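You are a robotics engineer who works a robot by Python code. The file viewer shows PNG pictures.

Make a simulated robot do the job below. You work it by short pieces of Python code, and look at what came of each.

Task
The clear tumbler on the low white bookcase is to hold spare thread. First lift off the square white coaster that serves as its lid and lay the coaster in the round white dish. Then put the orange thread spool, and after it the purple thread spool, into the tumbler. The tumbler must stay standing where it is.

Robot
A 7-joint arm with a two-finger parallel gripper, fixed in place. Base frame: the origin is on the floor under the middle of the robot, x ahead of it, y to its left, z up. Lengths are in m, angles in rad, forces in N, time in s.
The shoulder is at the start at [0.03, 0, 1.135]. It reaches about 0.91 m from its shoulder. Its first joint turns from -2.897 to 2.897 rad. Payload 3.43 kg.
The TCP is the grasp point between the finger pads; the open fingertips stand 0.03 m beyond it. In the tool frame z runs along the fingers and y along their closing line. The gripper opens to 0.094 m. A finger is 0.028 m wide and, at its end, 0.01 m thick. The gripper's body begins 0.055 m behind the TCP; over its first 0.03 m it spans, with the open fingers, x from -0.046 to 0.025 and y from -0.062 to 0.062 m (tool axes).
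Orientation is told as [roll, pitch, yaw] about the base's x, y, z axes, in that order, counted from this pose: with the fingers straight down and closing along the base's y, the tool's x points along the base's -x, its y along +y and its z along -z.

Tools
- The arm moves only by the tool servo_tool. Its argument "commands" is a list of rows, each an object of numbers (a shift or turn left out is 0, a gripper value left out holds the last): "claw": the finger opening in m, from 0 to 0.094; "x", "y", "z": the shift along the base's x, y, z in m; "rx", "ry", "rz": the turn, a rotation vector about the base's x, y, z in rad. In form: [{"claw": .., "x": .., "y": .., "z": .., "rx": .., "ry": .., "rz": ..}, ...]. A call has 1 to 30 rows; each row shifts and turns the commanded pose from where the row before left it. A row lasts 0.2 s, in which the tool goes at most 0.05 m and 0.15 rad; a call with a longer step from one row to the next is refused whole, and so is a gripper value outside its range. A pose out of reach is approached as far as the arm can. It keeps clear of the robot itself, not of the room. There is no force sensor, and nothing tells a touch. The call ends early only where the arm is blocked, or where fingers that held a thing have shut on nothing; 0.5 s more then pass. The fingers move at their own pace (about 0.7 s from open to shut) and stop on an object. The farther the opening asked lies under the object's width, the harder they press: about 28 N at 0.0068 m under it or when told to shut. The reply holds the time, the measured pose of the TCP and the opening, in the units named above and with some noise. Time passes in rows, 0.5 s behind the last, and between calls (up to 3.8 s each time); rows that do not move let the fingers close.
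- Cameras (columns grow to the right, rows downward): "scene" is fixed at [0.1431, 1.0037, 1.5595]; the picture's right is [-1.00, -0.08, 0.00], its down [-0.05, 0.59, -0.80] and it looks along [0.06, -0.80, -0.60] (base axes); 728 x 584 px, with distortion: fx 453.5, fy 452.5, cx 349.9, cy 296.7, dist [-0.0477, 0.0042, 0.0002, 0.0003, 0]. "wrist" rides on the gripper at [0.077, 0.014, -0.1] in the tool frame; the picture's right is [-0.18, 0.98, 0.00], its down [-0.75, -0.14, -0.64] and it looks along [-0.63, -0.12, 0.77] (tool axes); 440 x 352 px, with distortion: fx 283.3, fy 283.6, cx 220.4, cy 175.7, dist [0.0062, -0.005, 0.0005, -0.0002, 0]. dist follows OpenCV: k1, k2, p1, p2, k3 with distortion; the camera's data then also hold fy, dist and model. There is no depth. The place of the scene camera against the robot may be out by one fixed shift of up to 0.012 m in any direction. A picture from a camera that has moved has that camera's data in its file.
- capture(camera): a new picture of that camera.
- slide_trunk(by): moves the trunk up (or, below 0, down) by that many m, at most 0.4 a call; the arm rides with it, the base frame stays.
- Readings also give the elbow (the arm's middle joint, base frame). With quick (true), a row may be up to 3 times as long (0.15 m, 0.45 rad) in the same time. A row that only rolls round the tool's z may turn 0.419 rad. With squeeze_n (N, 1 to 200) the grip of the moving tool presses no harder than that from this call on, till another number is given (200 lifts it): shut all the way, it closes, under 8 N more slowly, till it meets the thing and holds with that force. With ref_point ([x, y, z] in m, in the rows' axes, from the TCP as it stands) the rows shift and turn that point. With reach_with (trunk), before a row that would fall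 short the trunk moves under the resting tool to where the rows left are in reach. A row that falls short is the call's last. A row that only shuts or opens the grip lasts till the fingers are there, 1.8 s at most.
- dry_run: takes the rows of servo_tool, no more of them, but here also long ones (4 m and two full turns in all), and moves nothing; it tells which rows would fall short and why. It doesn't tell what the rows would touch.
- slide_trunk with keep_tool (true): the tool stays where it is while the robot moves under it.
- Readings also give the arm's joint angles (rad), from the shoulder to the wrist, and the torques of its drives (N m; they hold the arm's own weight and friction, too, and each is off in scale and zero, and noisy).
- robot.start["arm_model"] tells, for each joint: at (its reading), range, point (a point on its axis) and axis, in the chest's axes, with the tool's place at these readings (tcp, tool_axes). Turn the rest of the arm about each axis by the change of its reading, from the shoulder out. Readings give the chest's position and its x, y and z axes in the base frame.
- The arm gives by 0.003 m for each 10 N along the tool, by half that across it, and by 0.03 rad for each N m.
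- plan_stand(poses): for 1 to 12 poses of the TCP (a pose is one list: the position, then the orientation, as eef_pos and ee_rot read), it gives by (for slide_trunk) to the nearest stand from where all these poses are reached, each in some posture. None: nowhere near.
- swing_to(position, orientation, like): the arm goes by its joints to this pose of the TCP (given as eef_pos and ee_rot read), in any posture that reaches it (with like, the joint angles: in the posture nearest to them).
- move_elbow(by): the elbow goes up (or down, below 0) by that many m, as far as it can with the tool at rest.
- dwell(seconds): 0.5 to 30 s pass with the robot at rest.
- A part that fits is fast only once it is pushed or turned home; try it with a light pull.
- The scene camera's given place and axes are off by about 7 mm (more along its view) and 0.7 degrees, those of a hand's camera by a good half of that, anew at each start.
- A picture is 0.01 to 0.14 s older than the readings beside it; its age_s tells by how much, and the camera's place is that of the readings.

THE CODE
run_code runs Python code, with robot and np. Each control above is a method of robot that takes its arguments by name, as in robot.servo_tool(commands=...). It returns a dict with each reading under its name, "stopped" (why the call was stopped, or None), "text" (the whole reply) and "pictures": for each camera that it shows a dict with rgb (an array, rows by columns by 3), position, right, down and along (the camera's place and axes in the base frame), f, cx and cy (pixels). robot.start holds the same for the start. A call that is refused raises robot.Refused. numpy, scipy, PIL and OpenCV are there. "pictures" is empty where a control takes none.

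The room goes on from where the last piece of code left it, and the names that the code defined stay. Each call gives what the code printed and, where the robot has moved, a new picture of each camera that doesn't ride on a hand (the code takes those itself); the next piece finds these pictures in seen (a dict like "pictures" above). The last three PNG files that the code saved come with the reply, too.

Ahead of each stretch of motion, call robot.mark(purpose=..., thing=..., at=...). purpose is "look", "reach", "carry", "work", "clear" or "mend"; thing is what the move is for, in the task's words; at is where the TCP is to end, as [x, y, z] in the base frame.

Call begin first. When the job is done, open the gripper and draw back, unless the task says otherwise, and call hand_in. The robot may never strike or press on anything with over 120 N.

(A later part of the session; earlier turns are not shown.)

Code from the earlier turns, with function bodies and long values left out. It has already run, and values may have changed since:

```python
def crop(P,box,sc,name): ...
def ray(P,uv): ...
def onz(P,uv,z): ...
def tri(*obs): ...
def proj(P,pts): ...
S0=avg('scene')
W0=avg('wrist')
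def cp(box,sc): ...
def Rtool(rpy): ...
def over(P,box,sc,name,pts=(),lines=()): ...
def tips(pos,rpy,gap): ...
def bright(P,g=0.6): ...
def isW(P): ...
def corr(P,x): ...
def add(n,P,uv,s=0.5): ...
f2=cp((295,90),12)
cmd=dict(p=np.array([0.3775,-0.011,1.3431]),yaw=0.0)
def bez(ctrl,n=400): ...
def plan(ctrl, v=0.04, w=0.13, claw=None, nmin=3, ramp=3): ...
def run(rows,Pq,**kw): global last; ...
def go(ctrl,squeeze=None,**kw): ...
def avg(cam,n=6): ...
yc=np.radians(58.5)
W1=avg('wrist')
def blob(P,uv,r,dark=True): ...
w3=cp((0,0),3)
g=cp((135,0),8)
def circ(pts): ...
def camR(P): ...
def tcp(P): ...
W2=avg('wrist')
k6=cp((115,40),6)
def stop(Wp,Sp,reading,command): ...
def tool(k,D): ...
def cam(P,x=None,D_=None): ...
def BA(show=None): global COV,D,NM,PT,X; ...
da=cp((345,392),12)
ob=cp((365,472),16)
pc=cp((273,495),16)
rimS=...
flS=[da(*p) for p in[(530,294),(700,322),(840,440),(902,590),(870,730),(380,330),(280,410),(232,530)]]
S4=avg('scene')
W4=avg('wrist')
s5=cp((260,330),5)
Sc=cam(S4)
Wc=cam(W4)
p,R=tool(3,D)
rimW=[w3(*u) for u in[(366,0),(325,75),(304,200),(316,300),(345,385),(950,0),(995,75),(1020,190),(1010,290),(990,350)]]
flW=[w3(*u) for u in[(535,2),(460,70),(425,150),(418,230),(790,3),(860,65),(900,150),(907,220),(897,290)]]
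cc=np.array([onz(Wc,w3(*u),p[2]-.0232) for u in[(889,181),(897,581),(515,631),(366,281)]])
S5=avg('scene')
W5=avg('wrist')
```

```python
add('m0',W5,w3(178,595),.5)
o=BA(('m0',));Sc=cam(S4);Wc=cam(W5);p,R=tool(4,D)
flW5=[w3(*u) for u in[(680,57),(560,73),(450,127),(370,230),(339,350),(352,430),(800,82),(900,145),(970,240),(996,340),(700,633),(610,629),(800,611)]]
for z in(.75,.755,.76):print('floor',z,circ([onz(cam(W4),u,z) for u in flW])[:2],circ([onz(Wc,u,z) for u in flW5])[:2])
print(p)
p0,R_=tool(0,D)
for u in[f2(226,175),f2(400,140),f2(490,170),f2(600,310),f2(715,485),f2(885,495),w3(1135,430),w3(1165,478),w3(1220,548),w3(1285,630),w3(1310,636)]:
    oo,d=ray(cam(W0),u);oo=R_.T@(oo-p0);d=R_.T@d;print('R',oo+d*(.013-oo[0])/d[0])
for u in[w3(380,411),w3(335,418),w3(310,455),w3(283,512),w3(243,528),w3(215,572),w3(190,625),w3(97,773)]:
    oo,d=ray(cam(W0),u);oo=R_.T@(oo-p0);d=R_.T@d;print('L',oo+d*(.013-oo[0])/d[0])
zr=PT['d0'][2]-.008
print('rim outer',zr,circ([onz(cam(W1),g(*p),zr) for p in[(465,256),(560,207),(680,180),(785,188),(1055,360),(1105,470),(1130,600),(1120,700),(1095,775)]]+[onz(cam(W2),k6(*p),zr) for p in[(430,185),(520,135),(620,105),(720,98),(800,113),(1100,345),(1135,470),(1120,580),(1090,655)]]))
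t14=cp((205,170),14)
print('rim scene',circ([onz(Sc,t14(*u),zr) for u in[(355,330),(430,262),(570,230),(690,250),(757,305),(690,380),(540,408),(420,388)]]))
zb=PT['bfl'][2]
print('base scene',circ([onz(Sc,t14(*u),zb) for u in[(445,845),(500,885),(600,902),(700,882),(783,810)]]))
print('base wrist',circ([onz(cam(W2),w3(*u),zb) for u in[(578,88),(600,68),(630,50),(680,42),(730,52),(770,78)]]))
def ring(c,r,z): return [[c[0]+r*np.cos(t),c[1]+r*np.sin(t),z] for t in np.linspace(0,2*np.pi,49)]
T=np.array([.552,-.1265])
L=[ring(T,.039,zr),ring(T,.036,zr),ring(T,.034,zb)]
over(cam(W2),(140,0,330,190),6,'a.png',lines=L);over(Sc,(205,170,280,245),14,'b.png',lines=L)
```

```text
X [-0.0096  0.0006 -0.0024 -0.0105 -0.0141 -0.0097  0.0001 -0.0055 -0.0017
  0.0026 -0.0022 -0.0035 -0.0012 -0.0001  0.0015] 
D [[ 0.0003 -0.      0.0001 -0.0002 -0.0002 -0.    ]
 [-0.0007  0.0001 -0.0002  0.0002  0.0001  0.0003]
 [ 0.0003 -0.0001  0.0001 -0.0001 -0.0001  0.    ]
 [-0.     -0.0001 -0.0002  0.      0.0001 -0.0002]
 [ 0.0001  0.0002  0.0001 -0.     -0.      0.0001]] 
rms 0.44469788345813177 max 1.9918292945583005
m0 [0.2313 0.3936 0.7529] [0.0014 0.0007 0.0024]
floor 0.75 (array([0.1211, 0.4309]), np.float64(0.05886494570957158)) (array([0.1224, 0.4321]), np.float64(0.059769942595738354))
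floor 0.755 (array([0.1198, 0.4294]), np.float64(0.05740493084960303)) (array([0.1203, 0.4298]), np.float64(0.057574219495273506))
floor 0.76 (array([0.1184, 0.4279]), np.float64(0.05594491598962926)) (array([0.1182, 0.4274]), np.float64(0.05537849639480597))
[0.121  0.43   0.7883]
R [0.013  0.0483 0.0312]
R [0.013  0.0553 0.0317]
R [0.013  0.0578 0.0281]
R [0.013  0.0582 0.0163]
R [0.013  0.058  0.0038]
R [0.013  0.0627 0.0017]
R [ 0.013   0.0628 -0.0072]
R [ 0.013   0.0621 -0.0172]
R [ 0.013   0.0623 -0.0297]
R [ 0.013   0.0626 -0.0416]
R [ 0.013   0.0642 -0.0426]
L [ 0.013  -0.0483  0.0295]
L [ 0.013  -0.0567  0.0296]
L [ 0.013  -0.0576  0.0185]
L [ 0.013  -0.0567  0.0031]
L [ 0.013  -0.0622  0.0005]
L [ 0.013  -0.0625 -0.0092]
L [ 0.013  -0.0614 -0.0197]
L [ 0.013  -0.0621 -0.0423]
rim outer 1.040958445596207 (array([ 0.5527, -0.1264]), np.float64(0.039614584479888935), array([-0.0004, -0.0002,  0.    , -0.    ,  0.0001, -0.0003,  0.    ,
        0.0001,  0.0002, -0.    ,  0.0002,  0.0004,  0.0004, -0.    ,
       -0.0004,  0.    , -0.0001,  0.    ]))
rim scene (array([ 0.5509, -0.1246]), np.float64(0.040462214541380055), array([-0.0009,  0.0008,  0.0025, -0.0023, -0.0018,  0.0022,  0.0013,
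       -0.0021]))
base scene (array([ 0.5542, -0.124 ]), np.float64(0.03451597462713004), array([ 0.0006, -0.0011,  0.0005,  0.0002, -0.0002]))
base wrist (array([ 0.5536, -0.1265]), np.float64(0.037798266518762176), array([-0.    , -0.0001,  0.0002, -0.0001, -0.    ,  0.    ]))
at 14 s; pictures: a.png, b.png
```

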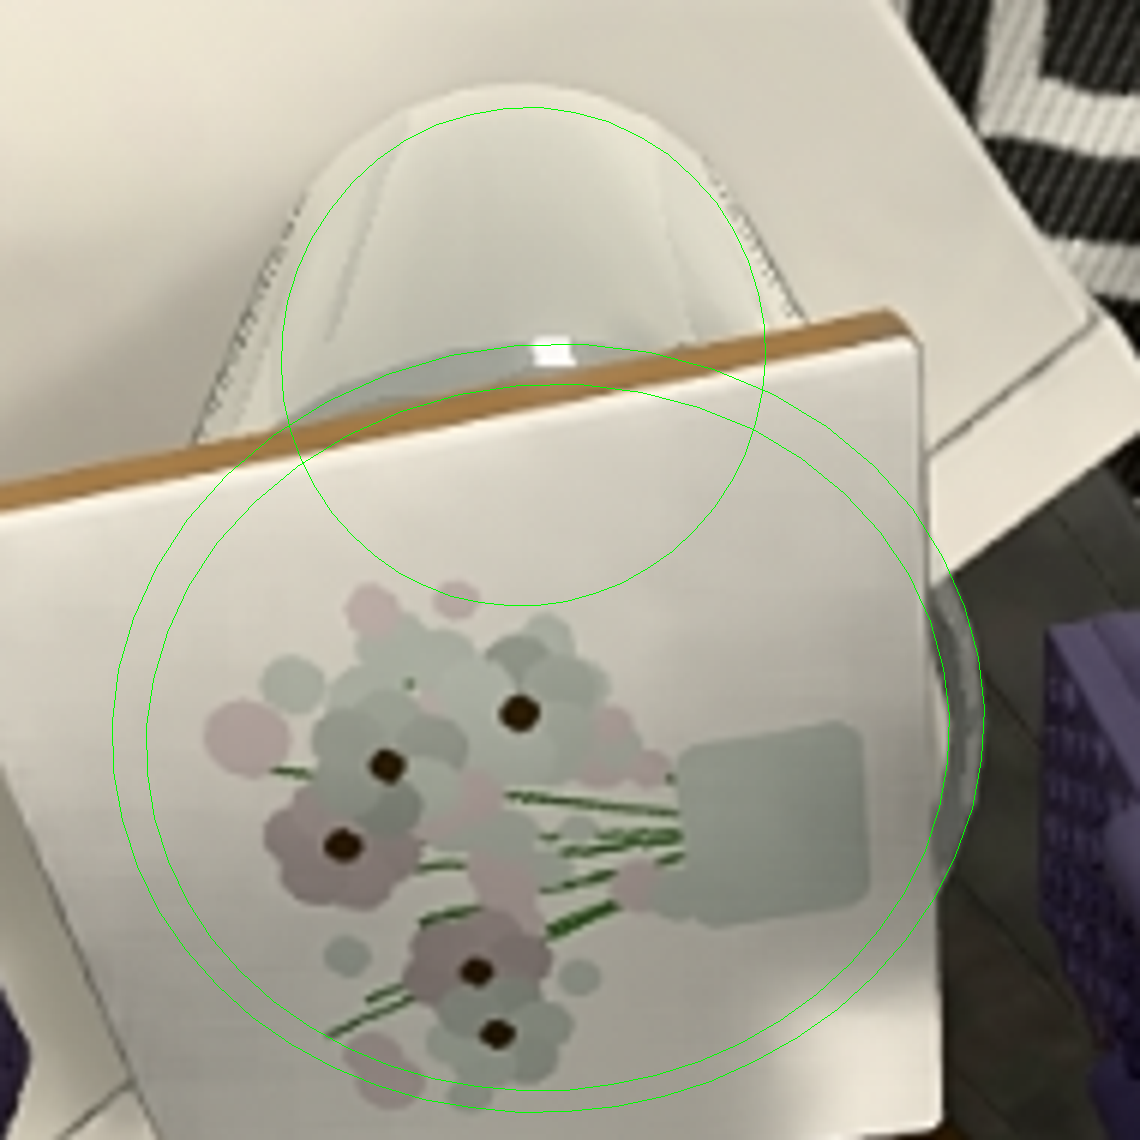

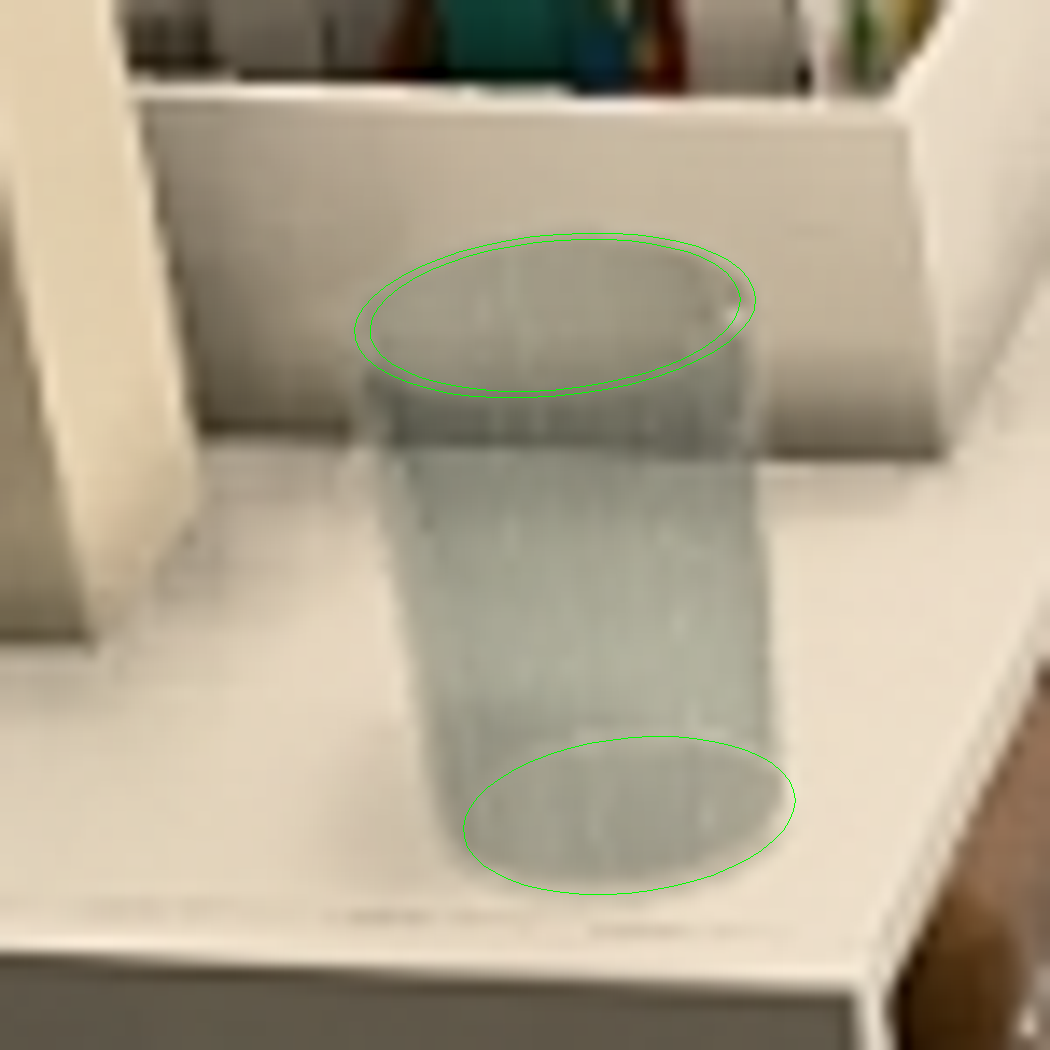

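```python
zo=0.800
po=onz(Sc,blob(S0,ob(333,278),3),zo);pp=onz(Sc,blob(S0,pc(315,271),3),zo);print(po,pp)
robot.mark(purpose='clear',thing='square white coaster',at=[0.120,0.4296,0.788])
last=robot.servo_tool(commands=[dict(claw=0.086)]);print(last['finger_gap'],last['stopped'])
robot.mark(purpose='reach',thing='orange thread spool',at=[po[0],po[1],0.821])
rows,Pq=plan([[0.120,0.4296,0.85,yc],[0.124,0.48,0.88,yc],[po[0],po[1],0.885,yc],[po[0],po[1],0.852,yc]],v=0.032)
rows[4]['claw']=0.056
run(rows,Pq)
S6=avg('scene');W6=avg('wrist');print(tcp(W6));stop(W6,S6,(last['eef_pos'],last['ee_rot']),cmd['p'])
over(corr(W6,X),(0,0,440,352),3,'a.png',lines=[ring(po,.0167,zo)]);crop(bright(S6,.8),(330,380,460,530),7,'b.png')
```

```text
[0.1304 0.5696 0.8   ] [0.2884 0.6268 0.8   ]
0.0859 None
t: 17.8
eef_pos: [0.131, 0.5708, 0.8516]
ee_rot: [0.005, 0.001, 1.022]
finger_gap: 0.0561
joint angles: [-1.304, 1.051, 0.145, 1.396, -0.188, 0.709, 0.499]
joint torques: [0.64, -23.6, 0.65, -6.69, -0.06, -0.15, -0.03]
elbow: [0.1151, 0.324, 1.2856]
joints allow a turn about the tool's z of: [3.142, -4.014]
trunk travel left (down, up): [-0.144, 0.446]
chest position: [-0.0002, 0.0011, 1.1374]
chest axes: [[1.0, 0.0, -0.0001], [0.0, 1.0, -0.0003], [0.0001, 0.0003, 1.0]]
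(array([0.1303, 0.5693, 0.8505]), array([0.0026, 0.0022, 1.0203]))
at 18 s; pictures: scene, a.png, b.png
```

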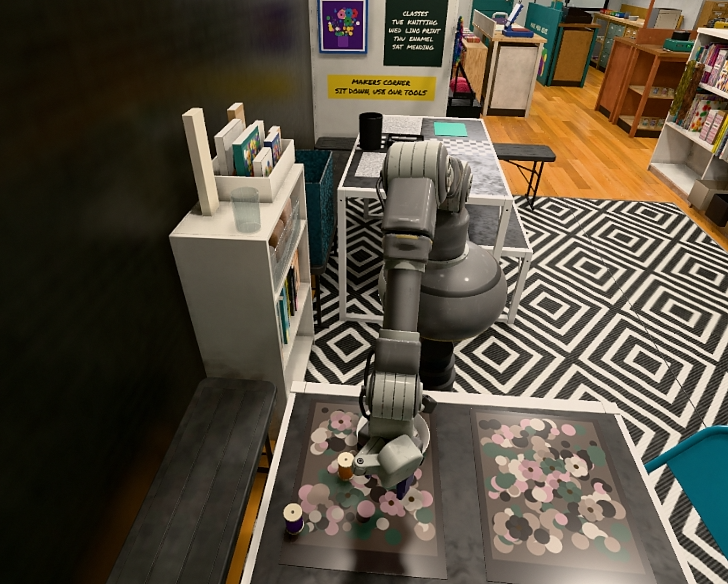

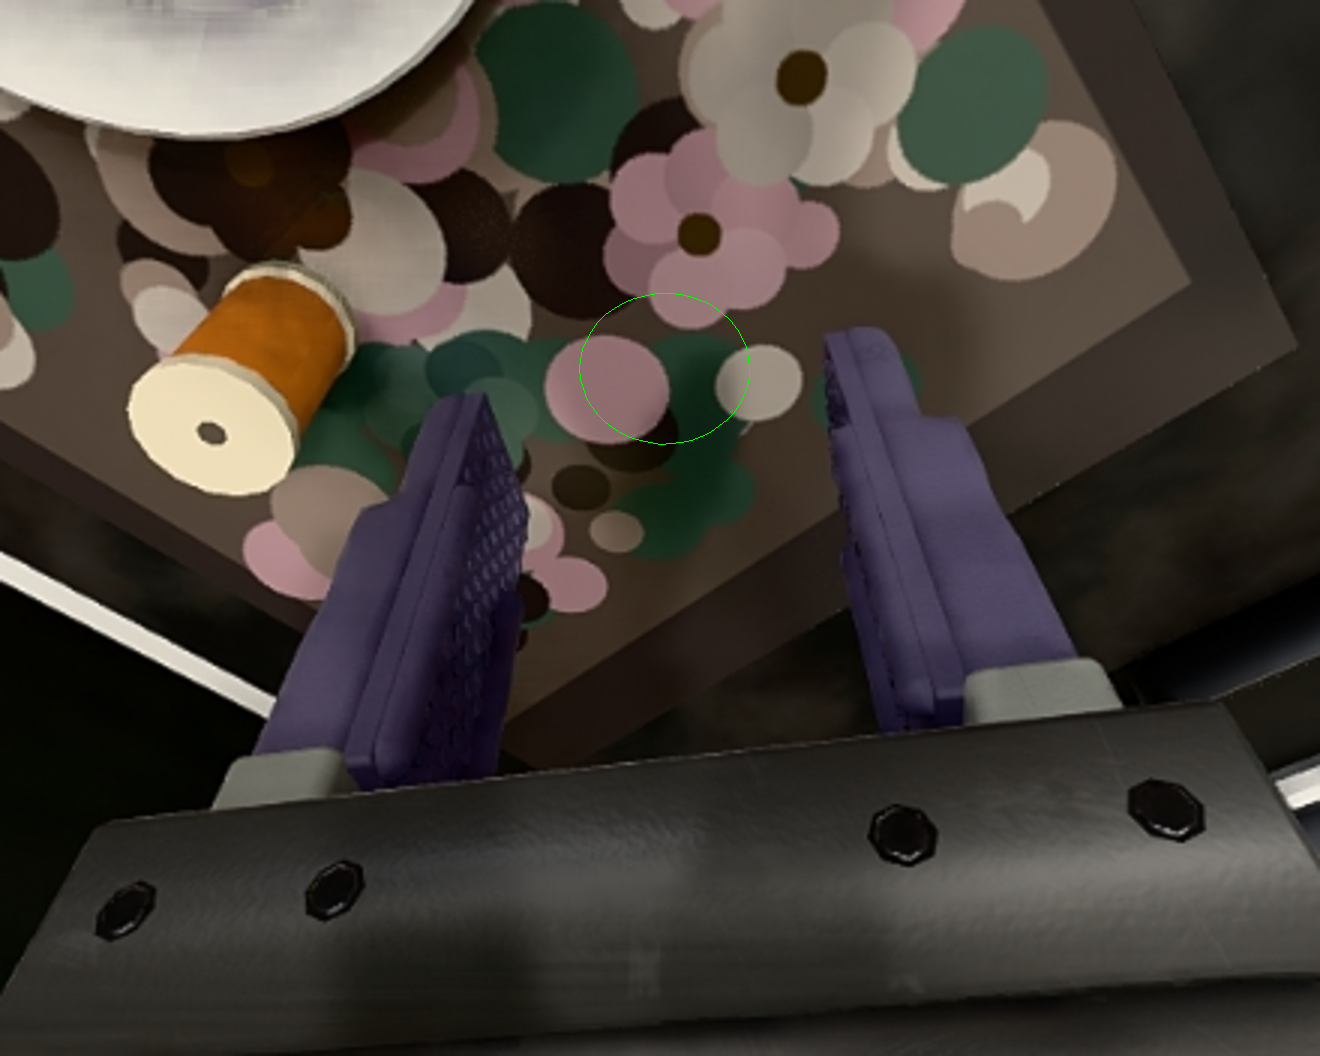

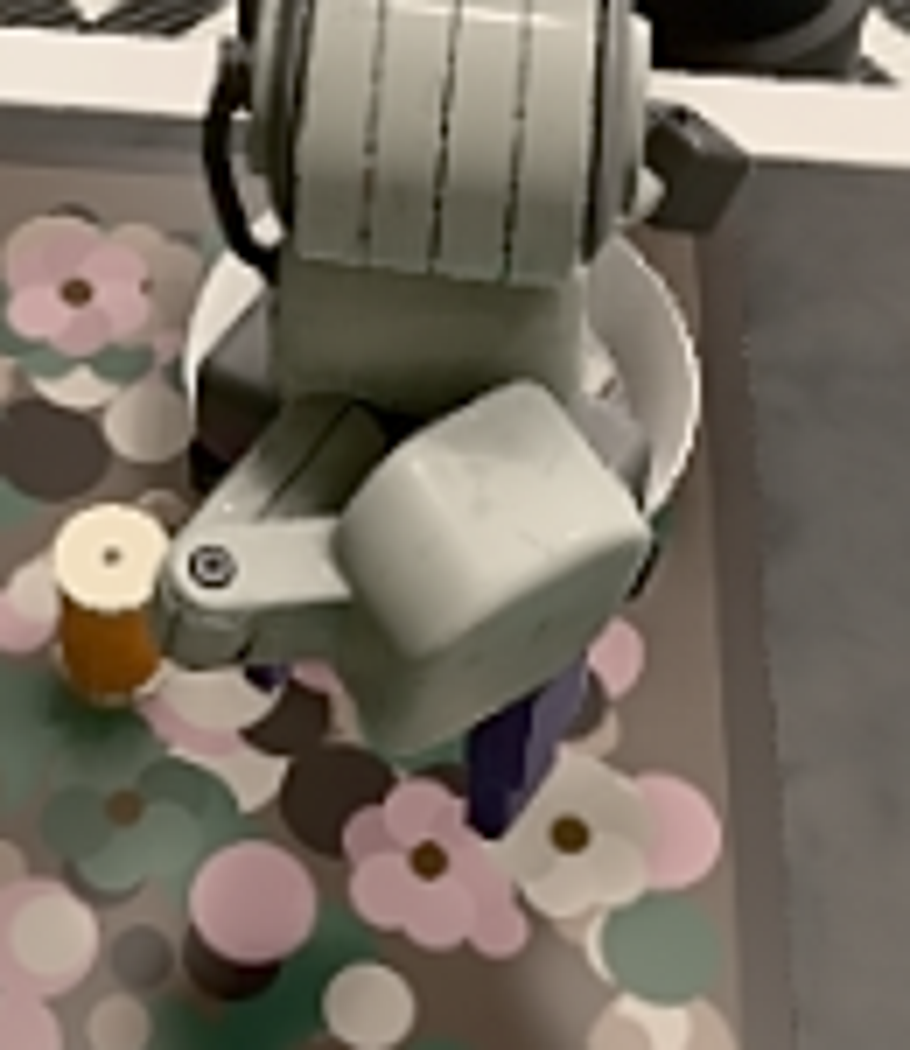

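```python
s7=cp((330,380),7)
add('o',S6,blob(S6,s7(112,555),3),.3);add('o',W6,blob(W6,w3(212,433),7),.3)
add('m6',S6,blob(S6,s7(429,860),3.8),.3);add('m6',W6,w3(699,234),.5)
add('m7',S6,blob(S6,s7(569,833),3.8),.3);add('m7',W6,w3(801,77),.5)
add('m5',W6,w3(1192,282),.8);add('m3',W6,w3(581,487),.8)
o=BA(('m','o'));Sc=cam(S6);Wc=cam(W6);po=PT['o']
print('top',circ([onz(Wc,w3(*u),po[2]) for u in[(128,405),(145,375),(190,363),(250,382),(288,425),(294,460),(270,488),(230,495),(170,475),(137,440)]]))
print('base',circ([onz(Wc,w3(*u),.7528) for u in[(225,288),(250,267),(285,262),(325,280),(350,315),(354,345)]]))
print('purple',blob(S0,pc(315,271),3),blob(S6,pc(315,271),3))
Sn=avg('scene');Wn=avg('wrist');print('now',blob(Wn,w3(212,433),7),blob(W6,w3(212,433),7),blob(Sn,s7(112,555),3))
over(Wc,(20,70,140,180),9,'a.png',lines=[ring(po,.0165,po[2]),ring(po,.0165,.7528)]);over(cam(Sn),(205,170,280,245),10,'b.png',lines=L)
```

```text
X [-0.0095  0.0001 -0.0026 -0.0109 -0.0143 -0.0094  0.     -0.0056 -0.0017
  0.0022 -0.002  -0.0032 -0.0012 -0.0001  0.0015] 
D [[ 0.0002 -0.      0.0001 -0.0002 -0.0001 -0.0001]
 [-0.0007  0.0001 -0.0001  0.0002  0.0001  0.0003]
 [ 0.0003 -0.0001  0.0001 -0.0001 -0.0001  0.    ]
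 [-0.0001 -0.0001  0.0001  0.0002 -0.0001 -0.0001]
 [ 0.0001  0.0002  0.0001 -0.0001 -0.0001  0.0001]
 [ 0.0001 -0.0001 -0.0003 -0.0001  0.0001 -0.0002]] 
rms 0.42731481386022724 max 2.0251615842911974
m0 [0.2314 0.3937 0.7528] [0.0012 0.0007 0.0023]
m1 [0.2702 0.366  0.7527] [0.0013 0.0008 0.0024]
m2 [0.1998 0.5611 0.7523] [0.001  0.0011 0.0023]
m3 [0.1915 0.6015 0.7523] [0.0012 0.0012 0.0024]
m4 [0.293  0.3463 0.7528] [0.0019 0.001  0.0027]
m5 [0.0375 0.6571 0.7524] [0.0009 0.0015 0.0024]
o [0.2076 0.5176 0.8031] [0.0011 0.0008 0.0022]
m6 [0.1184 0.5685 0.7521] [0.0008 0.001  0.0025]
m7 [0.081  0.5577 0.7517] [0.0008 0.0009 0.0026]
top (array([0.2074, 0.5176]), np.float64(0.01607215687239195), array([-0.0001, -0.0002, -0.0001,  0.0003, -0.0001,  0.0001, -0.0002,
       -0.0001,  0.0003,  0.    ]))
base (array([0.2085, 0.5169]), np.float64(0.015773854222823642), array([ 0.0002, -0.0004,  0.0001,  0.0002, -0.0002,  0.    ]))
purple [292.262  511.5684] [292.2536 511.5492]
now [ 70.1676 144.0347] [ 70.1705 144.0369] [345.483  458.9992]
at 18 s; pictures: a.png, b.png
```

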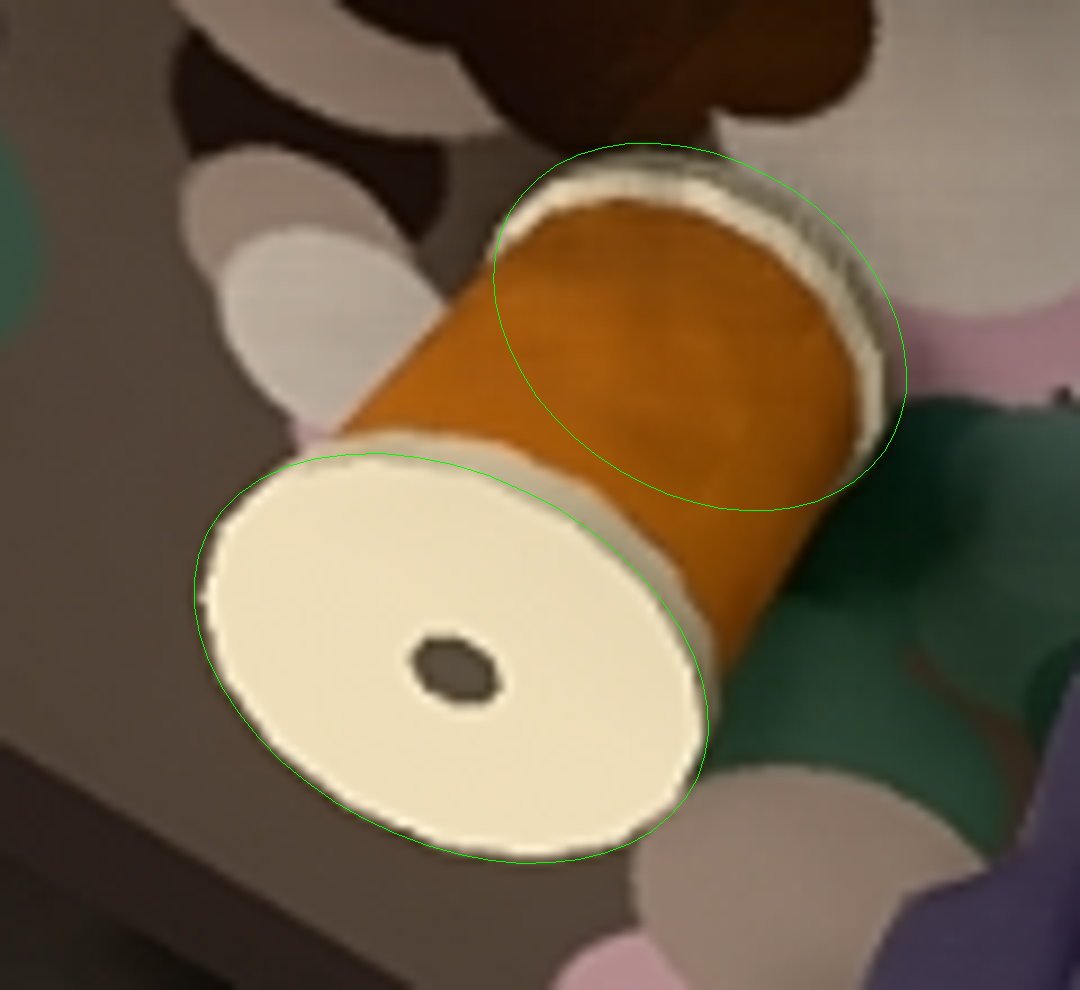

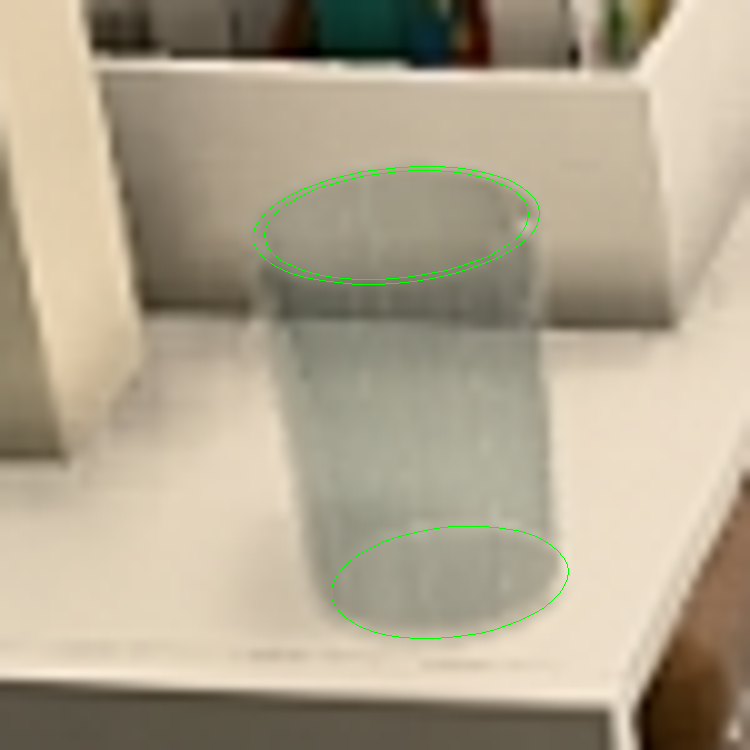

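```python
robot.mark(purpose='reach',thing='orange thread spool',at=[0.2074,0.5174,0.8235])
rows,Pq=plan([[0.190,0.529,0.860,yc],[0.2074,0.5174,0.858,yc],[0.2074,0.5174,0.845,yc],[0.2074,0.5174,0.8235,yc]],v=0.025)
print(Pq);run(rows,Pq)
S7=avg('scene');W7=avg('wrist');print(tcp(W7));stop(W7,S7,(last['eef_pos'],last['ee_rot']),cmd['p'])
p,r_=tcp(W7);over(corr(W7,X),(100,30,340,270),5,'a.png',lines=[ring(p,.016,po[2])])
```

```text
[[0.1304 0.5696 0.852  1.021 ]
 [0.1371 0.565  0.8529 1.021 ]
 [0.1504 0.5559 0.8546 1.021 ]
 [0.1705 0.5423 0.8568 1.021 ]
 [0.1906 0.5287 0.8581 1.021 ]
 [0.2066 0.5179 0.8478 1.021 ]
 [0.2074 0.5174 0.8316 1.021 ]
 [0.2074 0.5174 0.8235 1.021 ]]
t: 19.7
eef_pos: [0.2079, 0.5183, 0.8231]
ee_rot: [0.005, -0.001, 1.022]
finger_gap: 0.0561
joint angles: [-1.145, 1.045, 0.14, 1.525, -0.213, 0.585, 0.372]
joint torques: [-0.04, -22.8, 0.18, -6.04, -0.13, -0.17, -0.07]
elbow: [0.1638, 0.3048, 1.2822]
joints allow a turn about the tool's z of: [3.491, -4.014]
trunk travel left (down, up): [-0.144, 0.446]
chest position: [-0.0002, 0.0011, 1.1374]
chest axes: [[1.0, 0.0, -0.0001], [0.0, 1.0, -0.0002], [0.0001, 0.0002, 1.0]]
(array([0.2055, 0.5173, 0.8215]), array([0.0031, 0.0012, 1.0213]))
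at 20 s; pictures: scene, a.png
```

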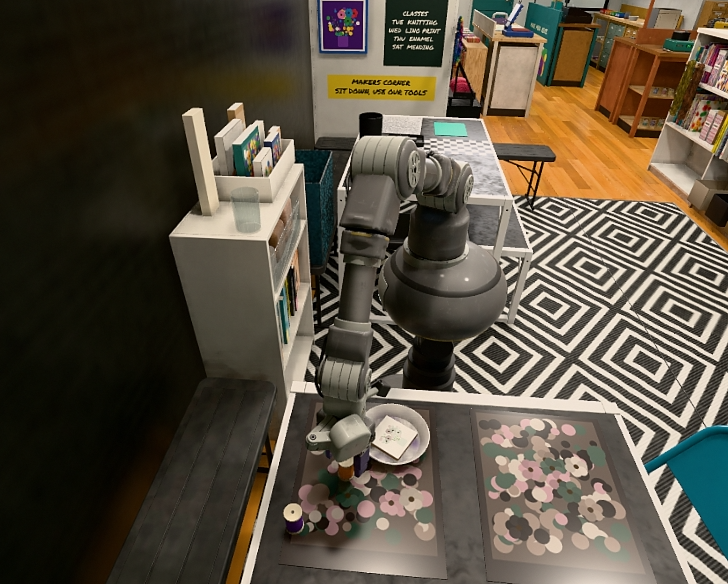

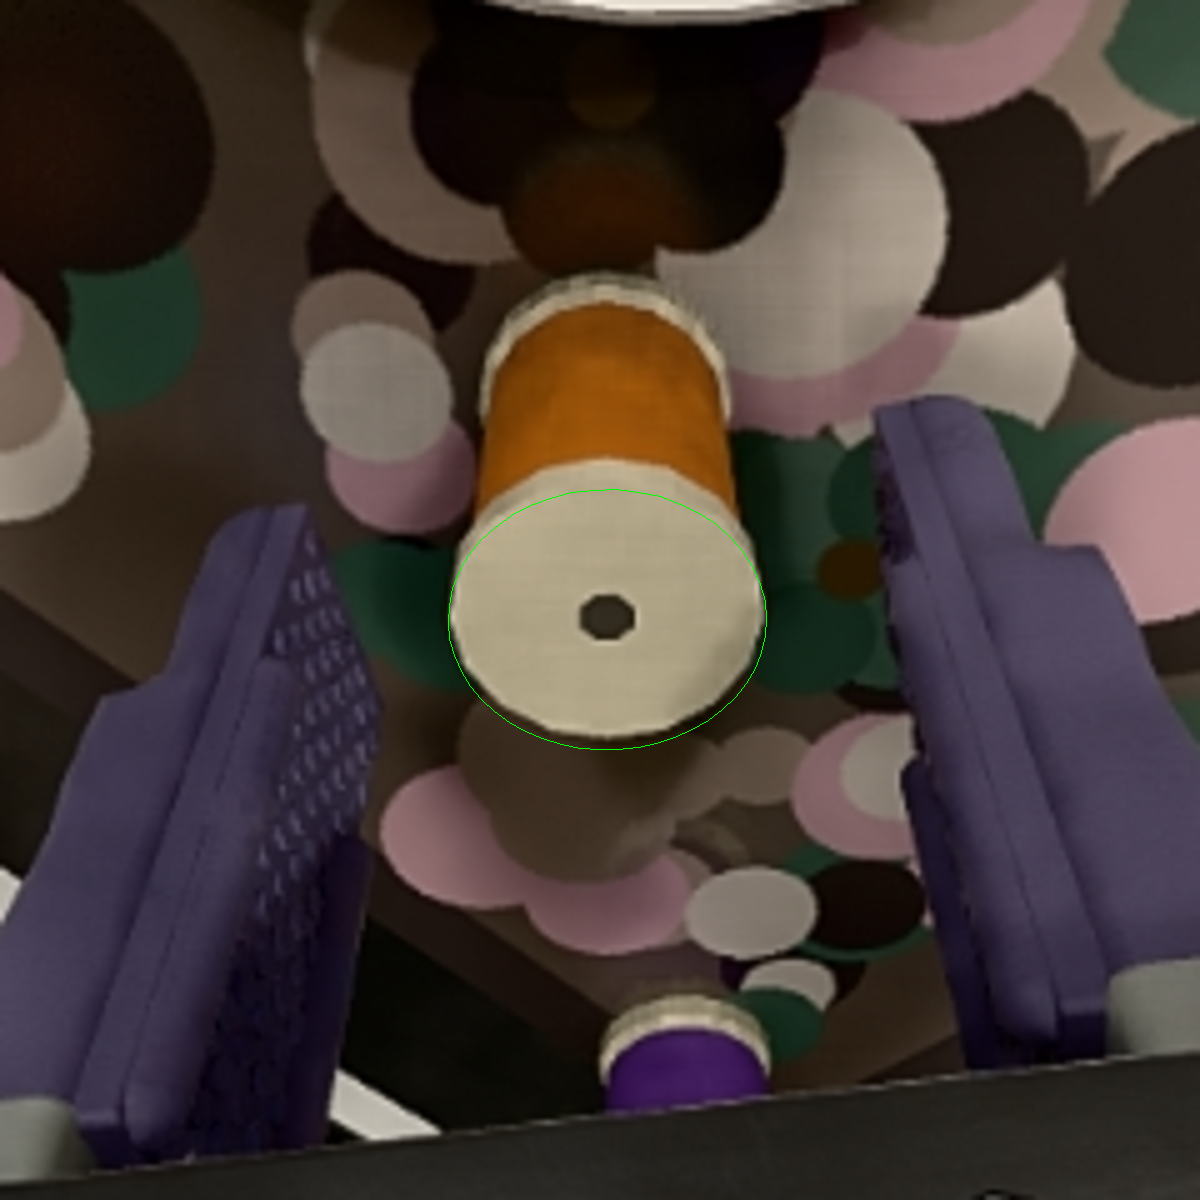

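```python
robot.mark(purpose='reach',thing='orange thread spool',at=[0.2074,0.5174,0.8235])
last=robot.servo_tool(commands=[dict(claw=0.0)],squeeze_n=12);print(last['finger_gap'],last['stopped'])
Wg=avg('wrist',2)
if 0.027<last['finger_gap']<0.035:
    T=np.array([.5527,-.1264])
    robot.mark(purpose='carry',thing='orange thread spool',at=[T[0],T[1],1.008])
    rows,Pq=plan([[0.2074,0.5174,0.93,yc],[0.33,0.38,1.08,yc],[0.51,0.04,1.19,yc],[T[0],T[1],1.195,yc],[T[0],T[1],1.132,yc]],v=0.043,ramp=4)
    print(Pq[-8:]);run(rows,Pq)
    S8=avg('scene');W8=avg('wrist');print(tcp(W8));stop(W8,S8,(last['eef_pos'],last['ee_rot']),cmd['p'])
    crop(W8,(120,0,320,200),6,'a.png');over(cam(S8),(195,140,280,245),10,'b.png',lines=L)
else: crop(Wg,(0,0,440,352),3,'a.png')
```

```text
0.0299 None
[[ 0.4882  0.061   1.1717  1.021 ]
 [ 0.5035  0.0231  1.1787  1.021 ]
 [ 0.5178 -0.0154  1.1837  1.021 ]
 [ 0.5312 -0.0546  1.185   1.021 ]
 [ 0.5434 -0.0934  1.1783  1.021 ]
 [ 0.5504 -0.1178  1.1612  1.021 ]
 [ 0.5525 -0.1256  1.1423  1.021 ]
 [ 0.5527 -0.1264  1.132   1.021 ]]
t: 27.1
eef_pos: [0.5542, -0.1258, 1.1315]
ee_rot: [-0.001, 0.002, 1.021]
finger_gap: 0.0301
joint angles: [0.216, 0.524, -0.026, 1.452, 0.014, 1.166, -1.267]
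joint torques: [-0.17, -19.41, -1.14, -8.62, -0.1, -0.12, -0.04]
elbow: [0.2383, -0.0483, 1.4307]
joints allow a turn about the tool's z of: [4.887, -2.443]
trunk travel left (down, up): [-0.144, 0.446]
chest position: [-0.0, 0.0008, 1.1374]
chest axes: [[1.0, 0.0, -0.0003], [0.0, 1.0, 0.0], [0.0003, 0.0, 1.0]]
(array([ 0.5527, -0.1274,  1.1306]), array([-0.0006,  0.0004,  1.0214]))
at 27 s; pictures: scene, a.png, b.png
```

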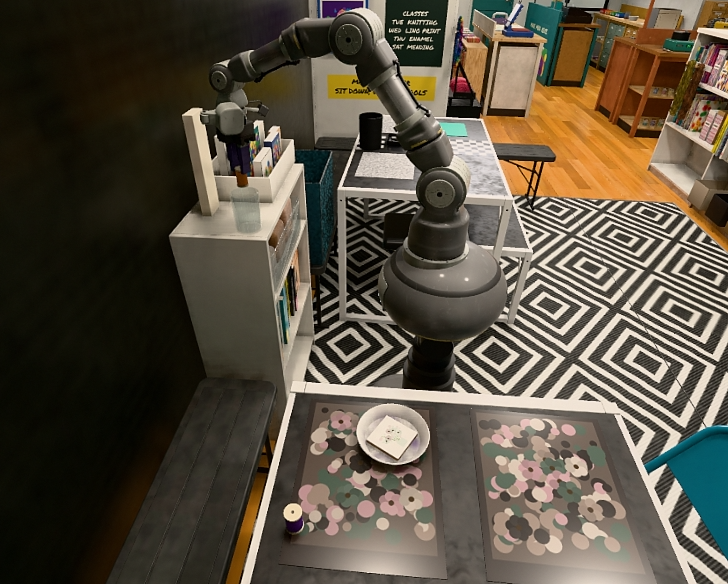

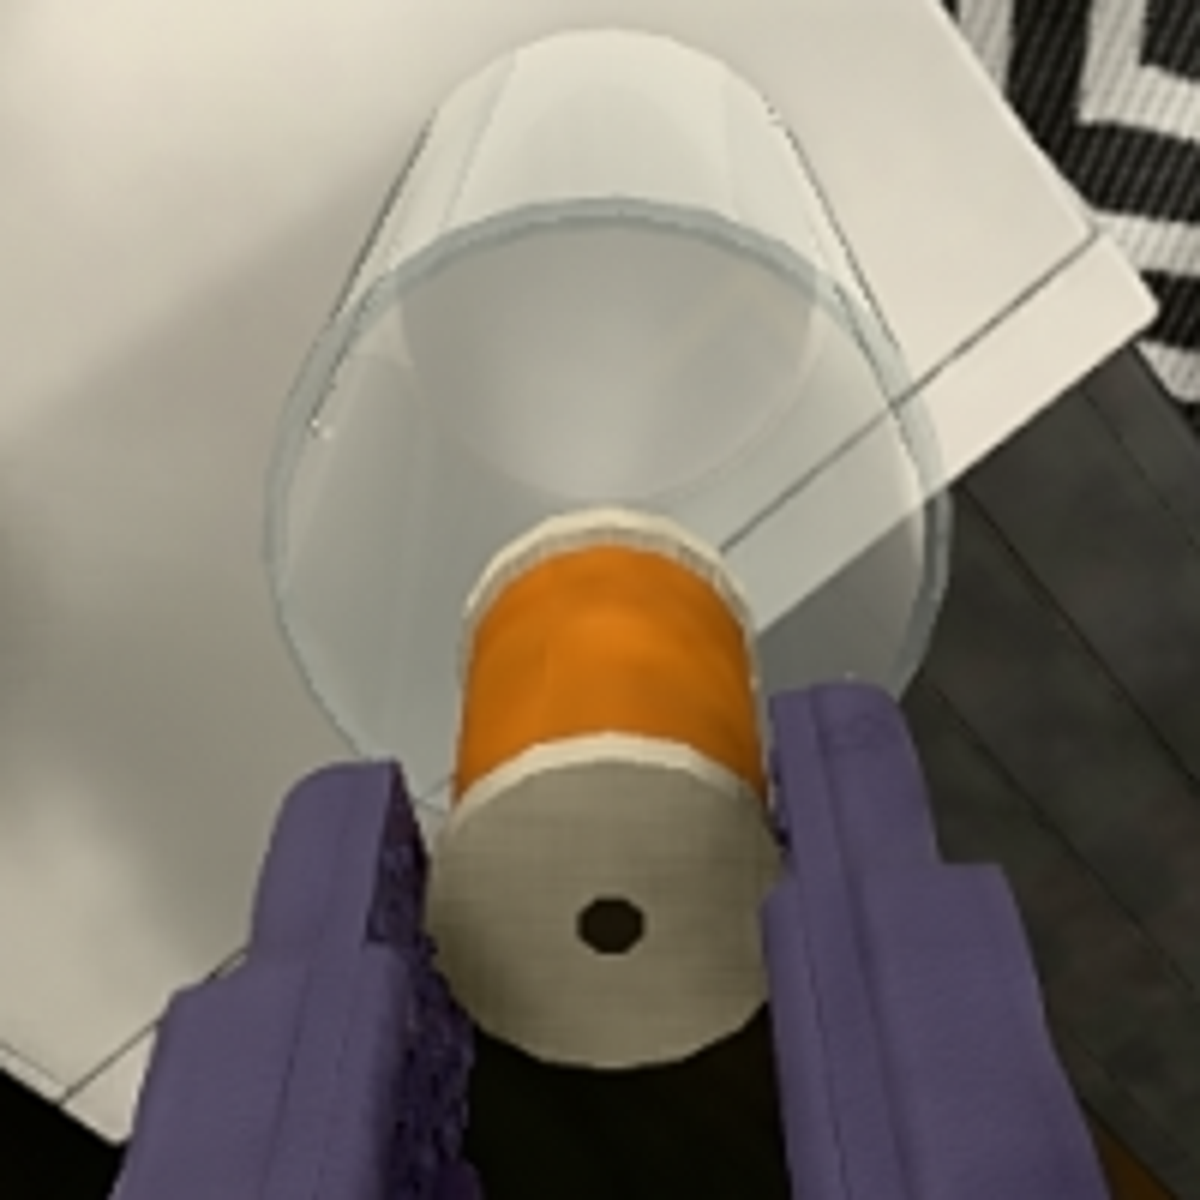

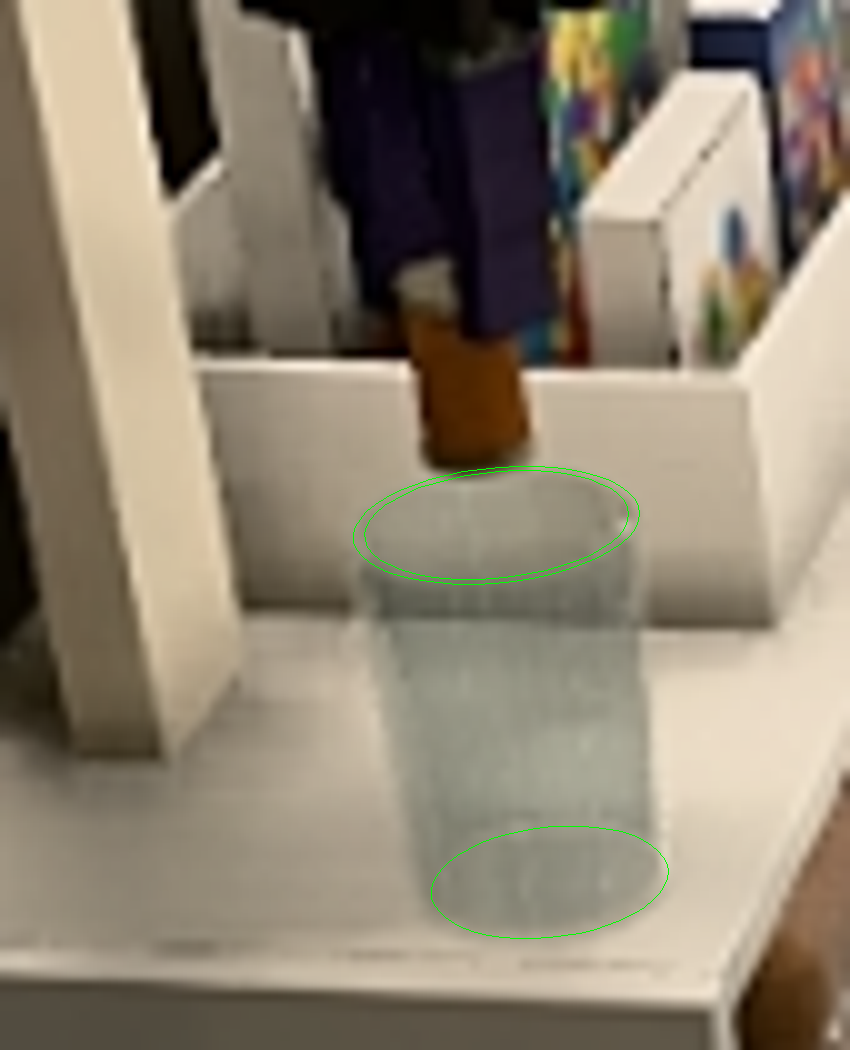

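```python
q6=cp((120,0),6)
add('bfl',W8,q6(1160,314),.8);add('bbl',W8,q6(120,1148),.8)
o=BA(('b',));Wc=cam(W8);k=W8['k'];p,R=tool(k,D);print('tool',p)
outer=[(610,196),(490,214),(400,262),(330,340),(280,440),(262,540),(275,625),(320,715),(720,212),(830,280),(900,375),(945,470),(952,550),(935,640)]
inner=[(610,224),(500,243),(400,290),(340,365),(295,460),(282,560),(300,650),(345,735),(720,240),(815,300),(880,385),(920,480),(925,560),(905,650)]
flo=[(400,300),(420,390),(480,462),(560,497),(680,485),(760,430),(805,360),(812,300)]
bas=[(440,105),(520,48),(600,27),(690,42),(765,98)]
print('outer',circ([onz(Wc,q6(*u),zr) for u in outer]));print('inner',circ([onz(Wc,q6(*u),zr) for u in inner]))
for z in(.929,.933,.937,.941):print('floor',z,circ([onz(Wc,q6(*u),z) for u in flo])[:2],'base',[np.linalg.norm(onz(Wc,q6(*u),z)[:2]-T).round(4) for u in bas])
# held spool, tool frame
def intool(P,uv,z):
    p,R=tool(P['k'],D);oo,d=ray(cam(P),uv);oo=R.T@(oo-p);d=R.T@d;return oo+d*(z-oo[2])/d[2]
hole=blob(W8,q6(611,926),8);print(hole,blob(Wg,q6(611,926),8))
for z in(.019,.0195,.020):print(intool(W8,hole,z),circ([intool(W8,q6(*u),z) for u in[(610,760),(480,812),(428,910),(470,1020),(610,1070),(740,1030),(780,870),(720,785)]])[:2],circ([intool(W8,q6(*u),z+.0507) for u in[(468,605),(500,548),(560,513),(610,505),(670,518),(730,570),(752,615)]])[:2])
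L2=[ring(T,.0396,zr),ring(T,.037,zr),ring(T,.034,.934)]
over(Wc,(150,0,290,140),8,'a.png',lines=L2)
```

```text
X [-0.0092 -0.     -0.0028 -0.0111 -0.0146 -0.0092 -0.     -0.0056 -0.0017
  0.0022 -0.0017 -0.0031 -0.0012 -0.0001  0.0014] 
D [[ 0.0002 -0.0001  0.0001 -0.0003 -0.0002 -0.0001]
 [-0.0006  0.0001 -0.0001  0.0001  0.0001  0.0003]
 [ 0.0004 -0.0001  0.0001 -0.0002 -0.0001  0.    ]
 [-0.0001 -0.0001  0.0001  0.0002 -0.0001 -0.0001]
 [ 0.0001  0.0002  0.0001 -0.0001 -0.0001  0.0001]
 [ 0.0001 -0.0001 -0.0003 -0.0001  0.0001 -0.0002]
 [-0.      0.     -0.     -0.      0.      0.    ]
 [-0.0002  0.0001 -0.      0.0003  0.0001  0.    ]] 
rms 0.41532977959105044 max 2.0452897806630688
bfl [ 0.4868 -0.0622  0.9296] [0.0008 0.0011 0.0027]
bbl [ 0.7699 -0.061   0.93  ] [0.0022 0.0014 0.003 ]
boxb [ 0.5262 -0.2973  0.9292] [0.003  0.0045 0.0056]
boxt [ 0.5281 -0.2969  1.0172] [0.0031 0.0045 0.0051]
tool [ 0.553  -0.1265  1.1313]
outer (array([ 0.5533, -0.1269]), np.float64(0.03979987132408394), array([ 0.0003,  0.0004,  0.0002, -0.0005, -0.0005,  0.    ,  0.0002,
        0.0001,  0.0005, -0.0001, -0.001 , -0.0001,  0.0001,  0.0003]))
inner (array([ 0.5539, -0.1269]), np.float64(0.03752724675760342), array([ 0.0003, -0.    ,  0.0004, -0.0006, -0.0007, -0.0003,  0.0001,
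        0.0008,  0.0007,  0.0002, -0.0004, -0.0002, -0.0002, -0.0001]))
floor 0.929 (array([ 0.5547, -0.1262]), np.float64(0.03490618299094935)) base [np.float64(0.0386), np.float64(0.038), np.float64(0.038), np.float64(0.0378), np.float64(0.0369)]
floor 0.933 (array([ 0.554 , -0.1271]), np.float64(0.0344410196113948)) base [np.float64(0.0389), np.float64(0.0385), np.float64(0.0386), np.float64(0.0383), np.float64(0.0372)]
floor 0.937 (array([ 0.5532, -0.1279]), np.float64(0.03397585623183942)) base [np.float64(0.0392), np.float64(0.039), np.float64(0.0392), np.float64(0.0389), np.float64(0.0376)]
floor 0.941 (array([ 0.5524, -0.1287]), np.float64(0.03351069285229178)) base [np.float64(0.0395), np.float64(0.0395), np.float64(0.0398), np.float64(0.0394), np.float64(0.038)]
[221.3752 153.8285] [221.8598 154.1259]
[0.0004 0.0002 0.019 ] (array([0.0002, 0.0002]), np.float64(0.015687801782472928)) (array([ 0.0008, -0.0001]), np.float64(0.015513340545803894))
[0.     0.0002 0.0195] (array([-0.0001,  0.0002]), np.float64(0.01575495939175088)) (array([ 0.0006, -0.0001]), np.float64(0.01555964946912907))
[-0.0003  0.0001  0.02  ] (array([-0.0005,  0.0001]), np.float64(0.015822117001028833)) (array([ 0.0003, -0.0002]), np.float64(0.015605958392454268))
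at 27 s; pictures: a.png
```

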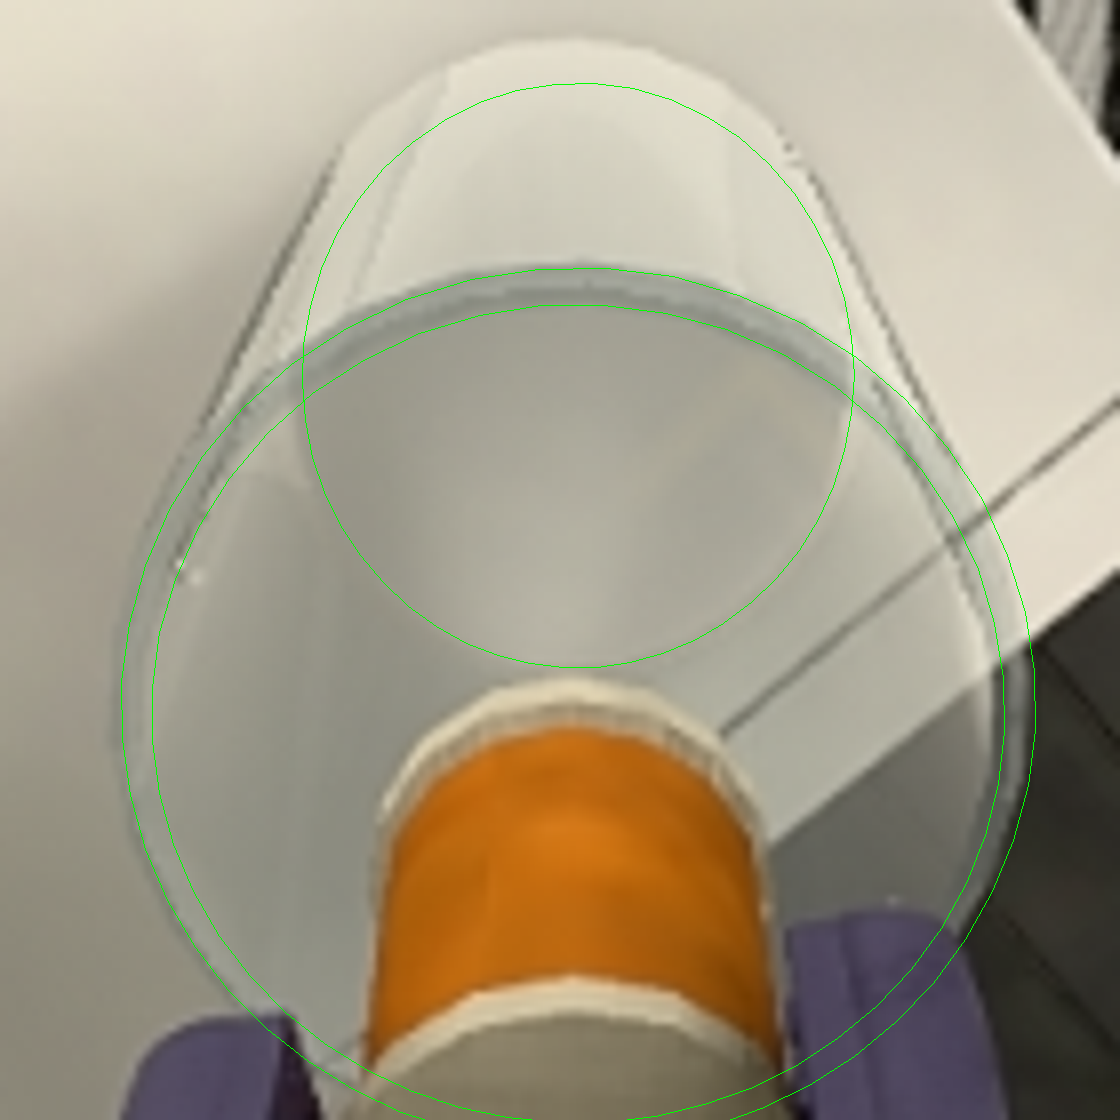

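```python
T=np.array([.5534,-.1269])
robot.mark(purpose='carry',thing='orange thread spool',at=[T[0],T[1],1.005])
go([[.5531,-.1268,1.09,yc],[.5531,-.1268,1.005,yc]],v=0.02,ramp=4)
S9=avg('scene');W9=avg('wrist');print(tcp(W9));stop(W9,S9,(last['eef_pos'],last['ee_rot']),cmd['p'])
D=np.vstack([D,np.zeros(6)])
print(blob(W9,q6(611,926),8),hole)
p,R=tool(W9['k'],D);print(p)
over(cam(W9),(0,0,440,352),3,'a.png',lines=[ring(p,.037,zr),ring(p,.0344,.9335)]);over(cam(S9),(195,150,280,245),10,'b.png',lines=L)
```

```text
t: 29.4
eef_pos: [0.5542, -0.1268, 1.0038]
ee_rot: [-0.001, 0.002, 1.021]
finger_gap: 0.0301
joint angles: [0.227, 0.679, -0.016, 1.593, 0.012, 0.869, -1.269]
joint torques: [0.37, -20.46, -0.57, -7.28, 0.05, 0.04, -0.1]
elbow: [0.2789, -0.0617, 1.394]
joints allow a turn about the tool's z of: [5.061, -2.443]
trunk travel left (down, up): [-0.144, 0.446]
chest position: [0.0001, 0.0007, 1.1374]
chest axes: [[1.0, 0.0, -0.0004], [0.0, 1.0, 0.0001], [0.0004, -0.0001, 1.0]]
(array([ 0.5518, -0.1287,  1.0036]), array([0.0003, 0.0015, 1.0205]))
[221.8866 152.8454] [221.3752 153.8285]
[ 0.553  -0.1275  1.004 ]
at 29 s; pictures: scene, a.png, b.png
```

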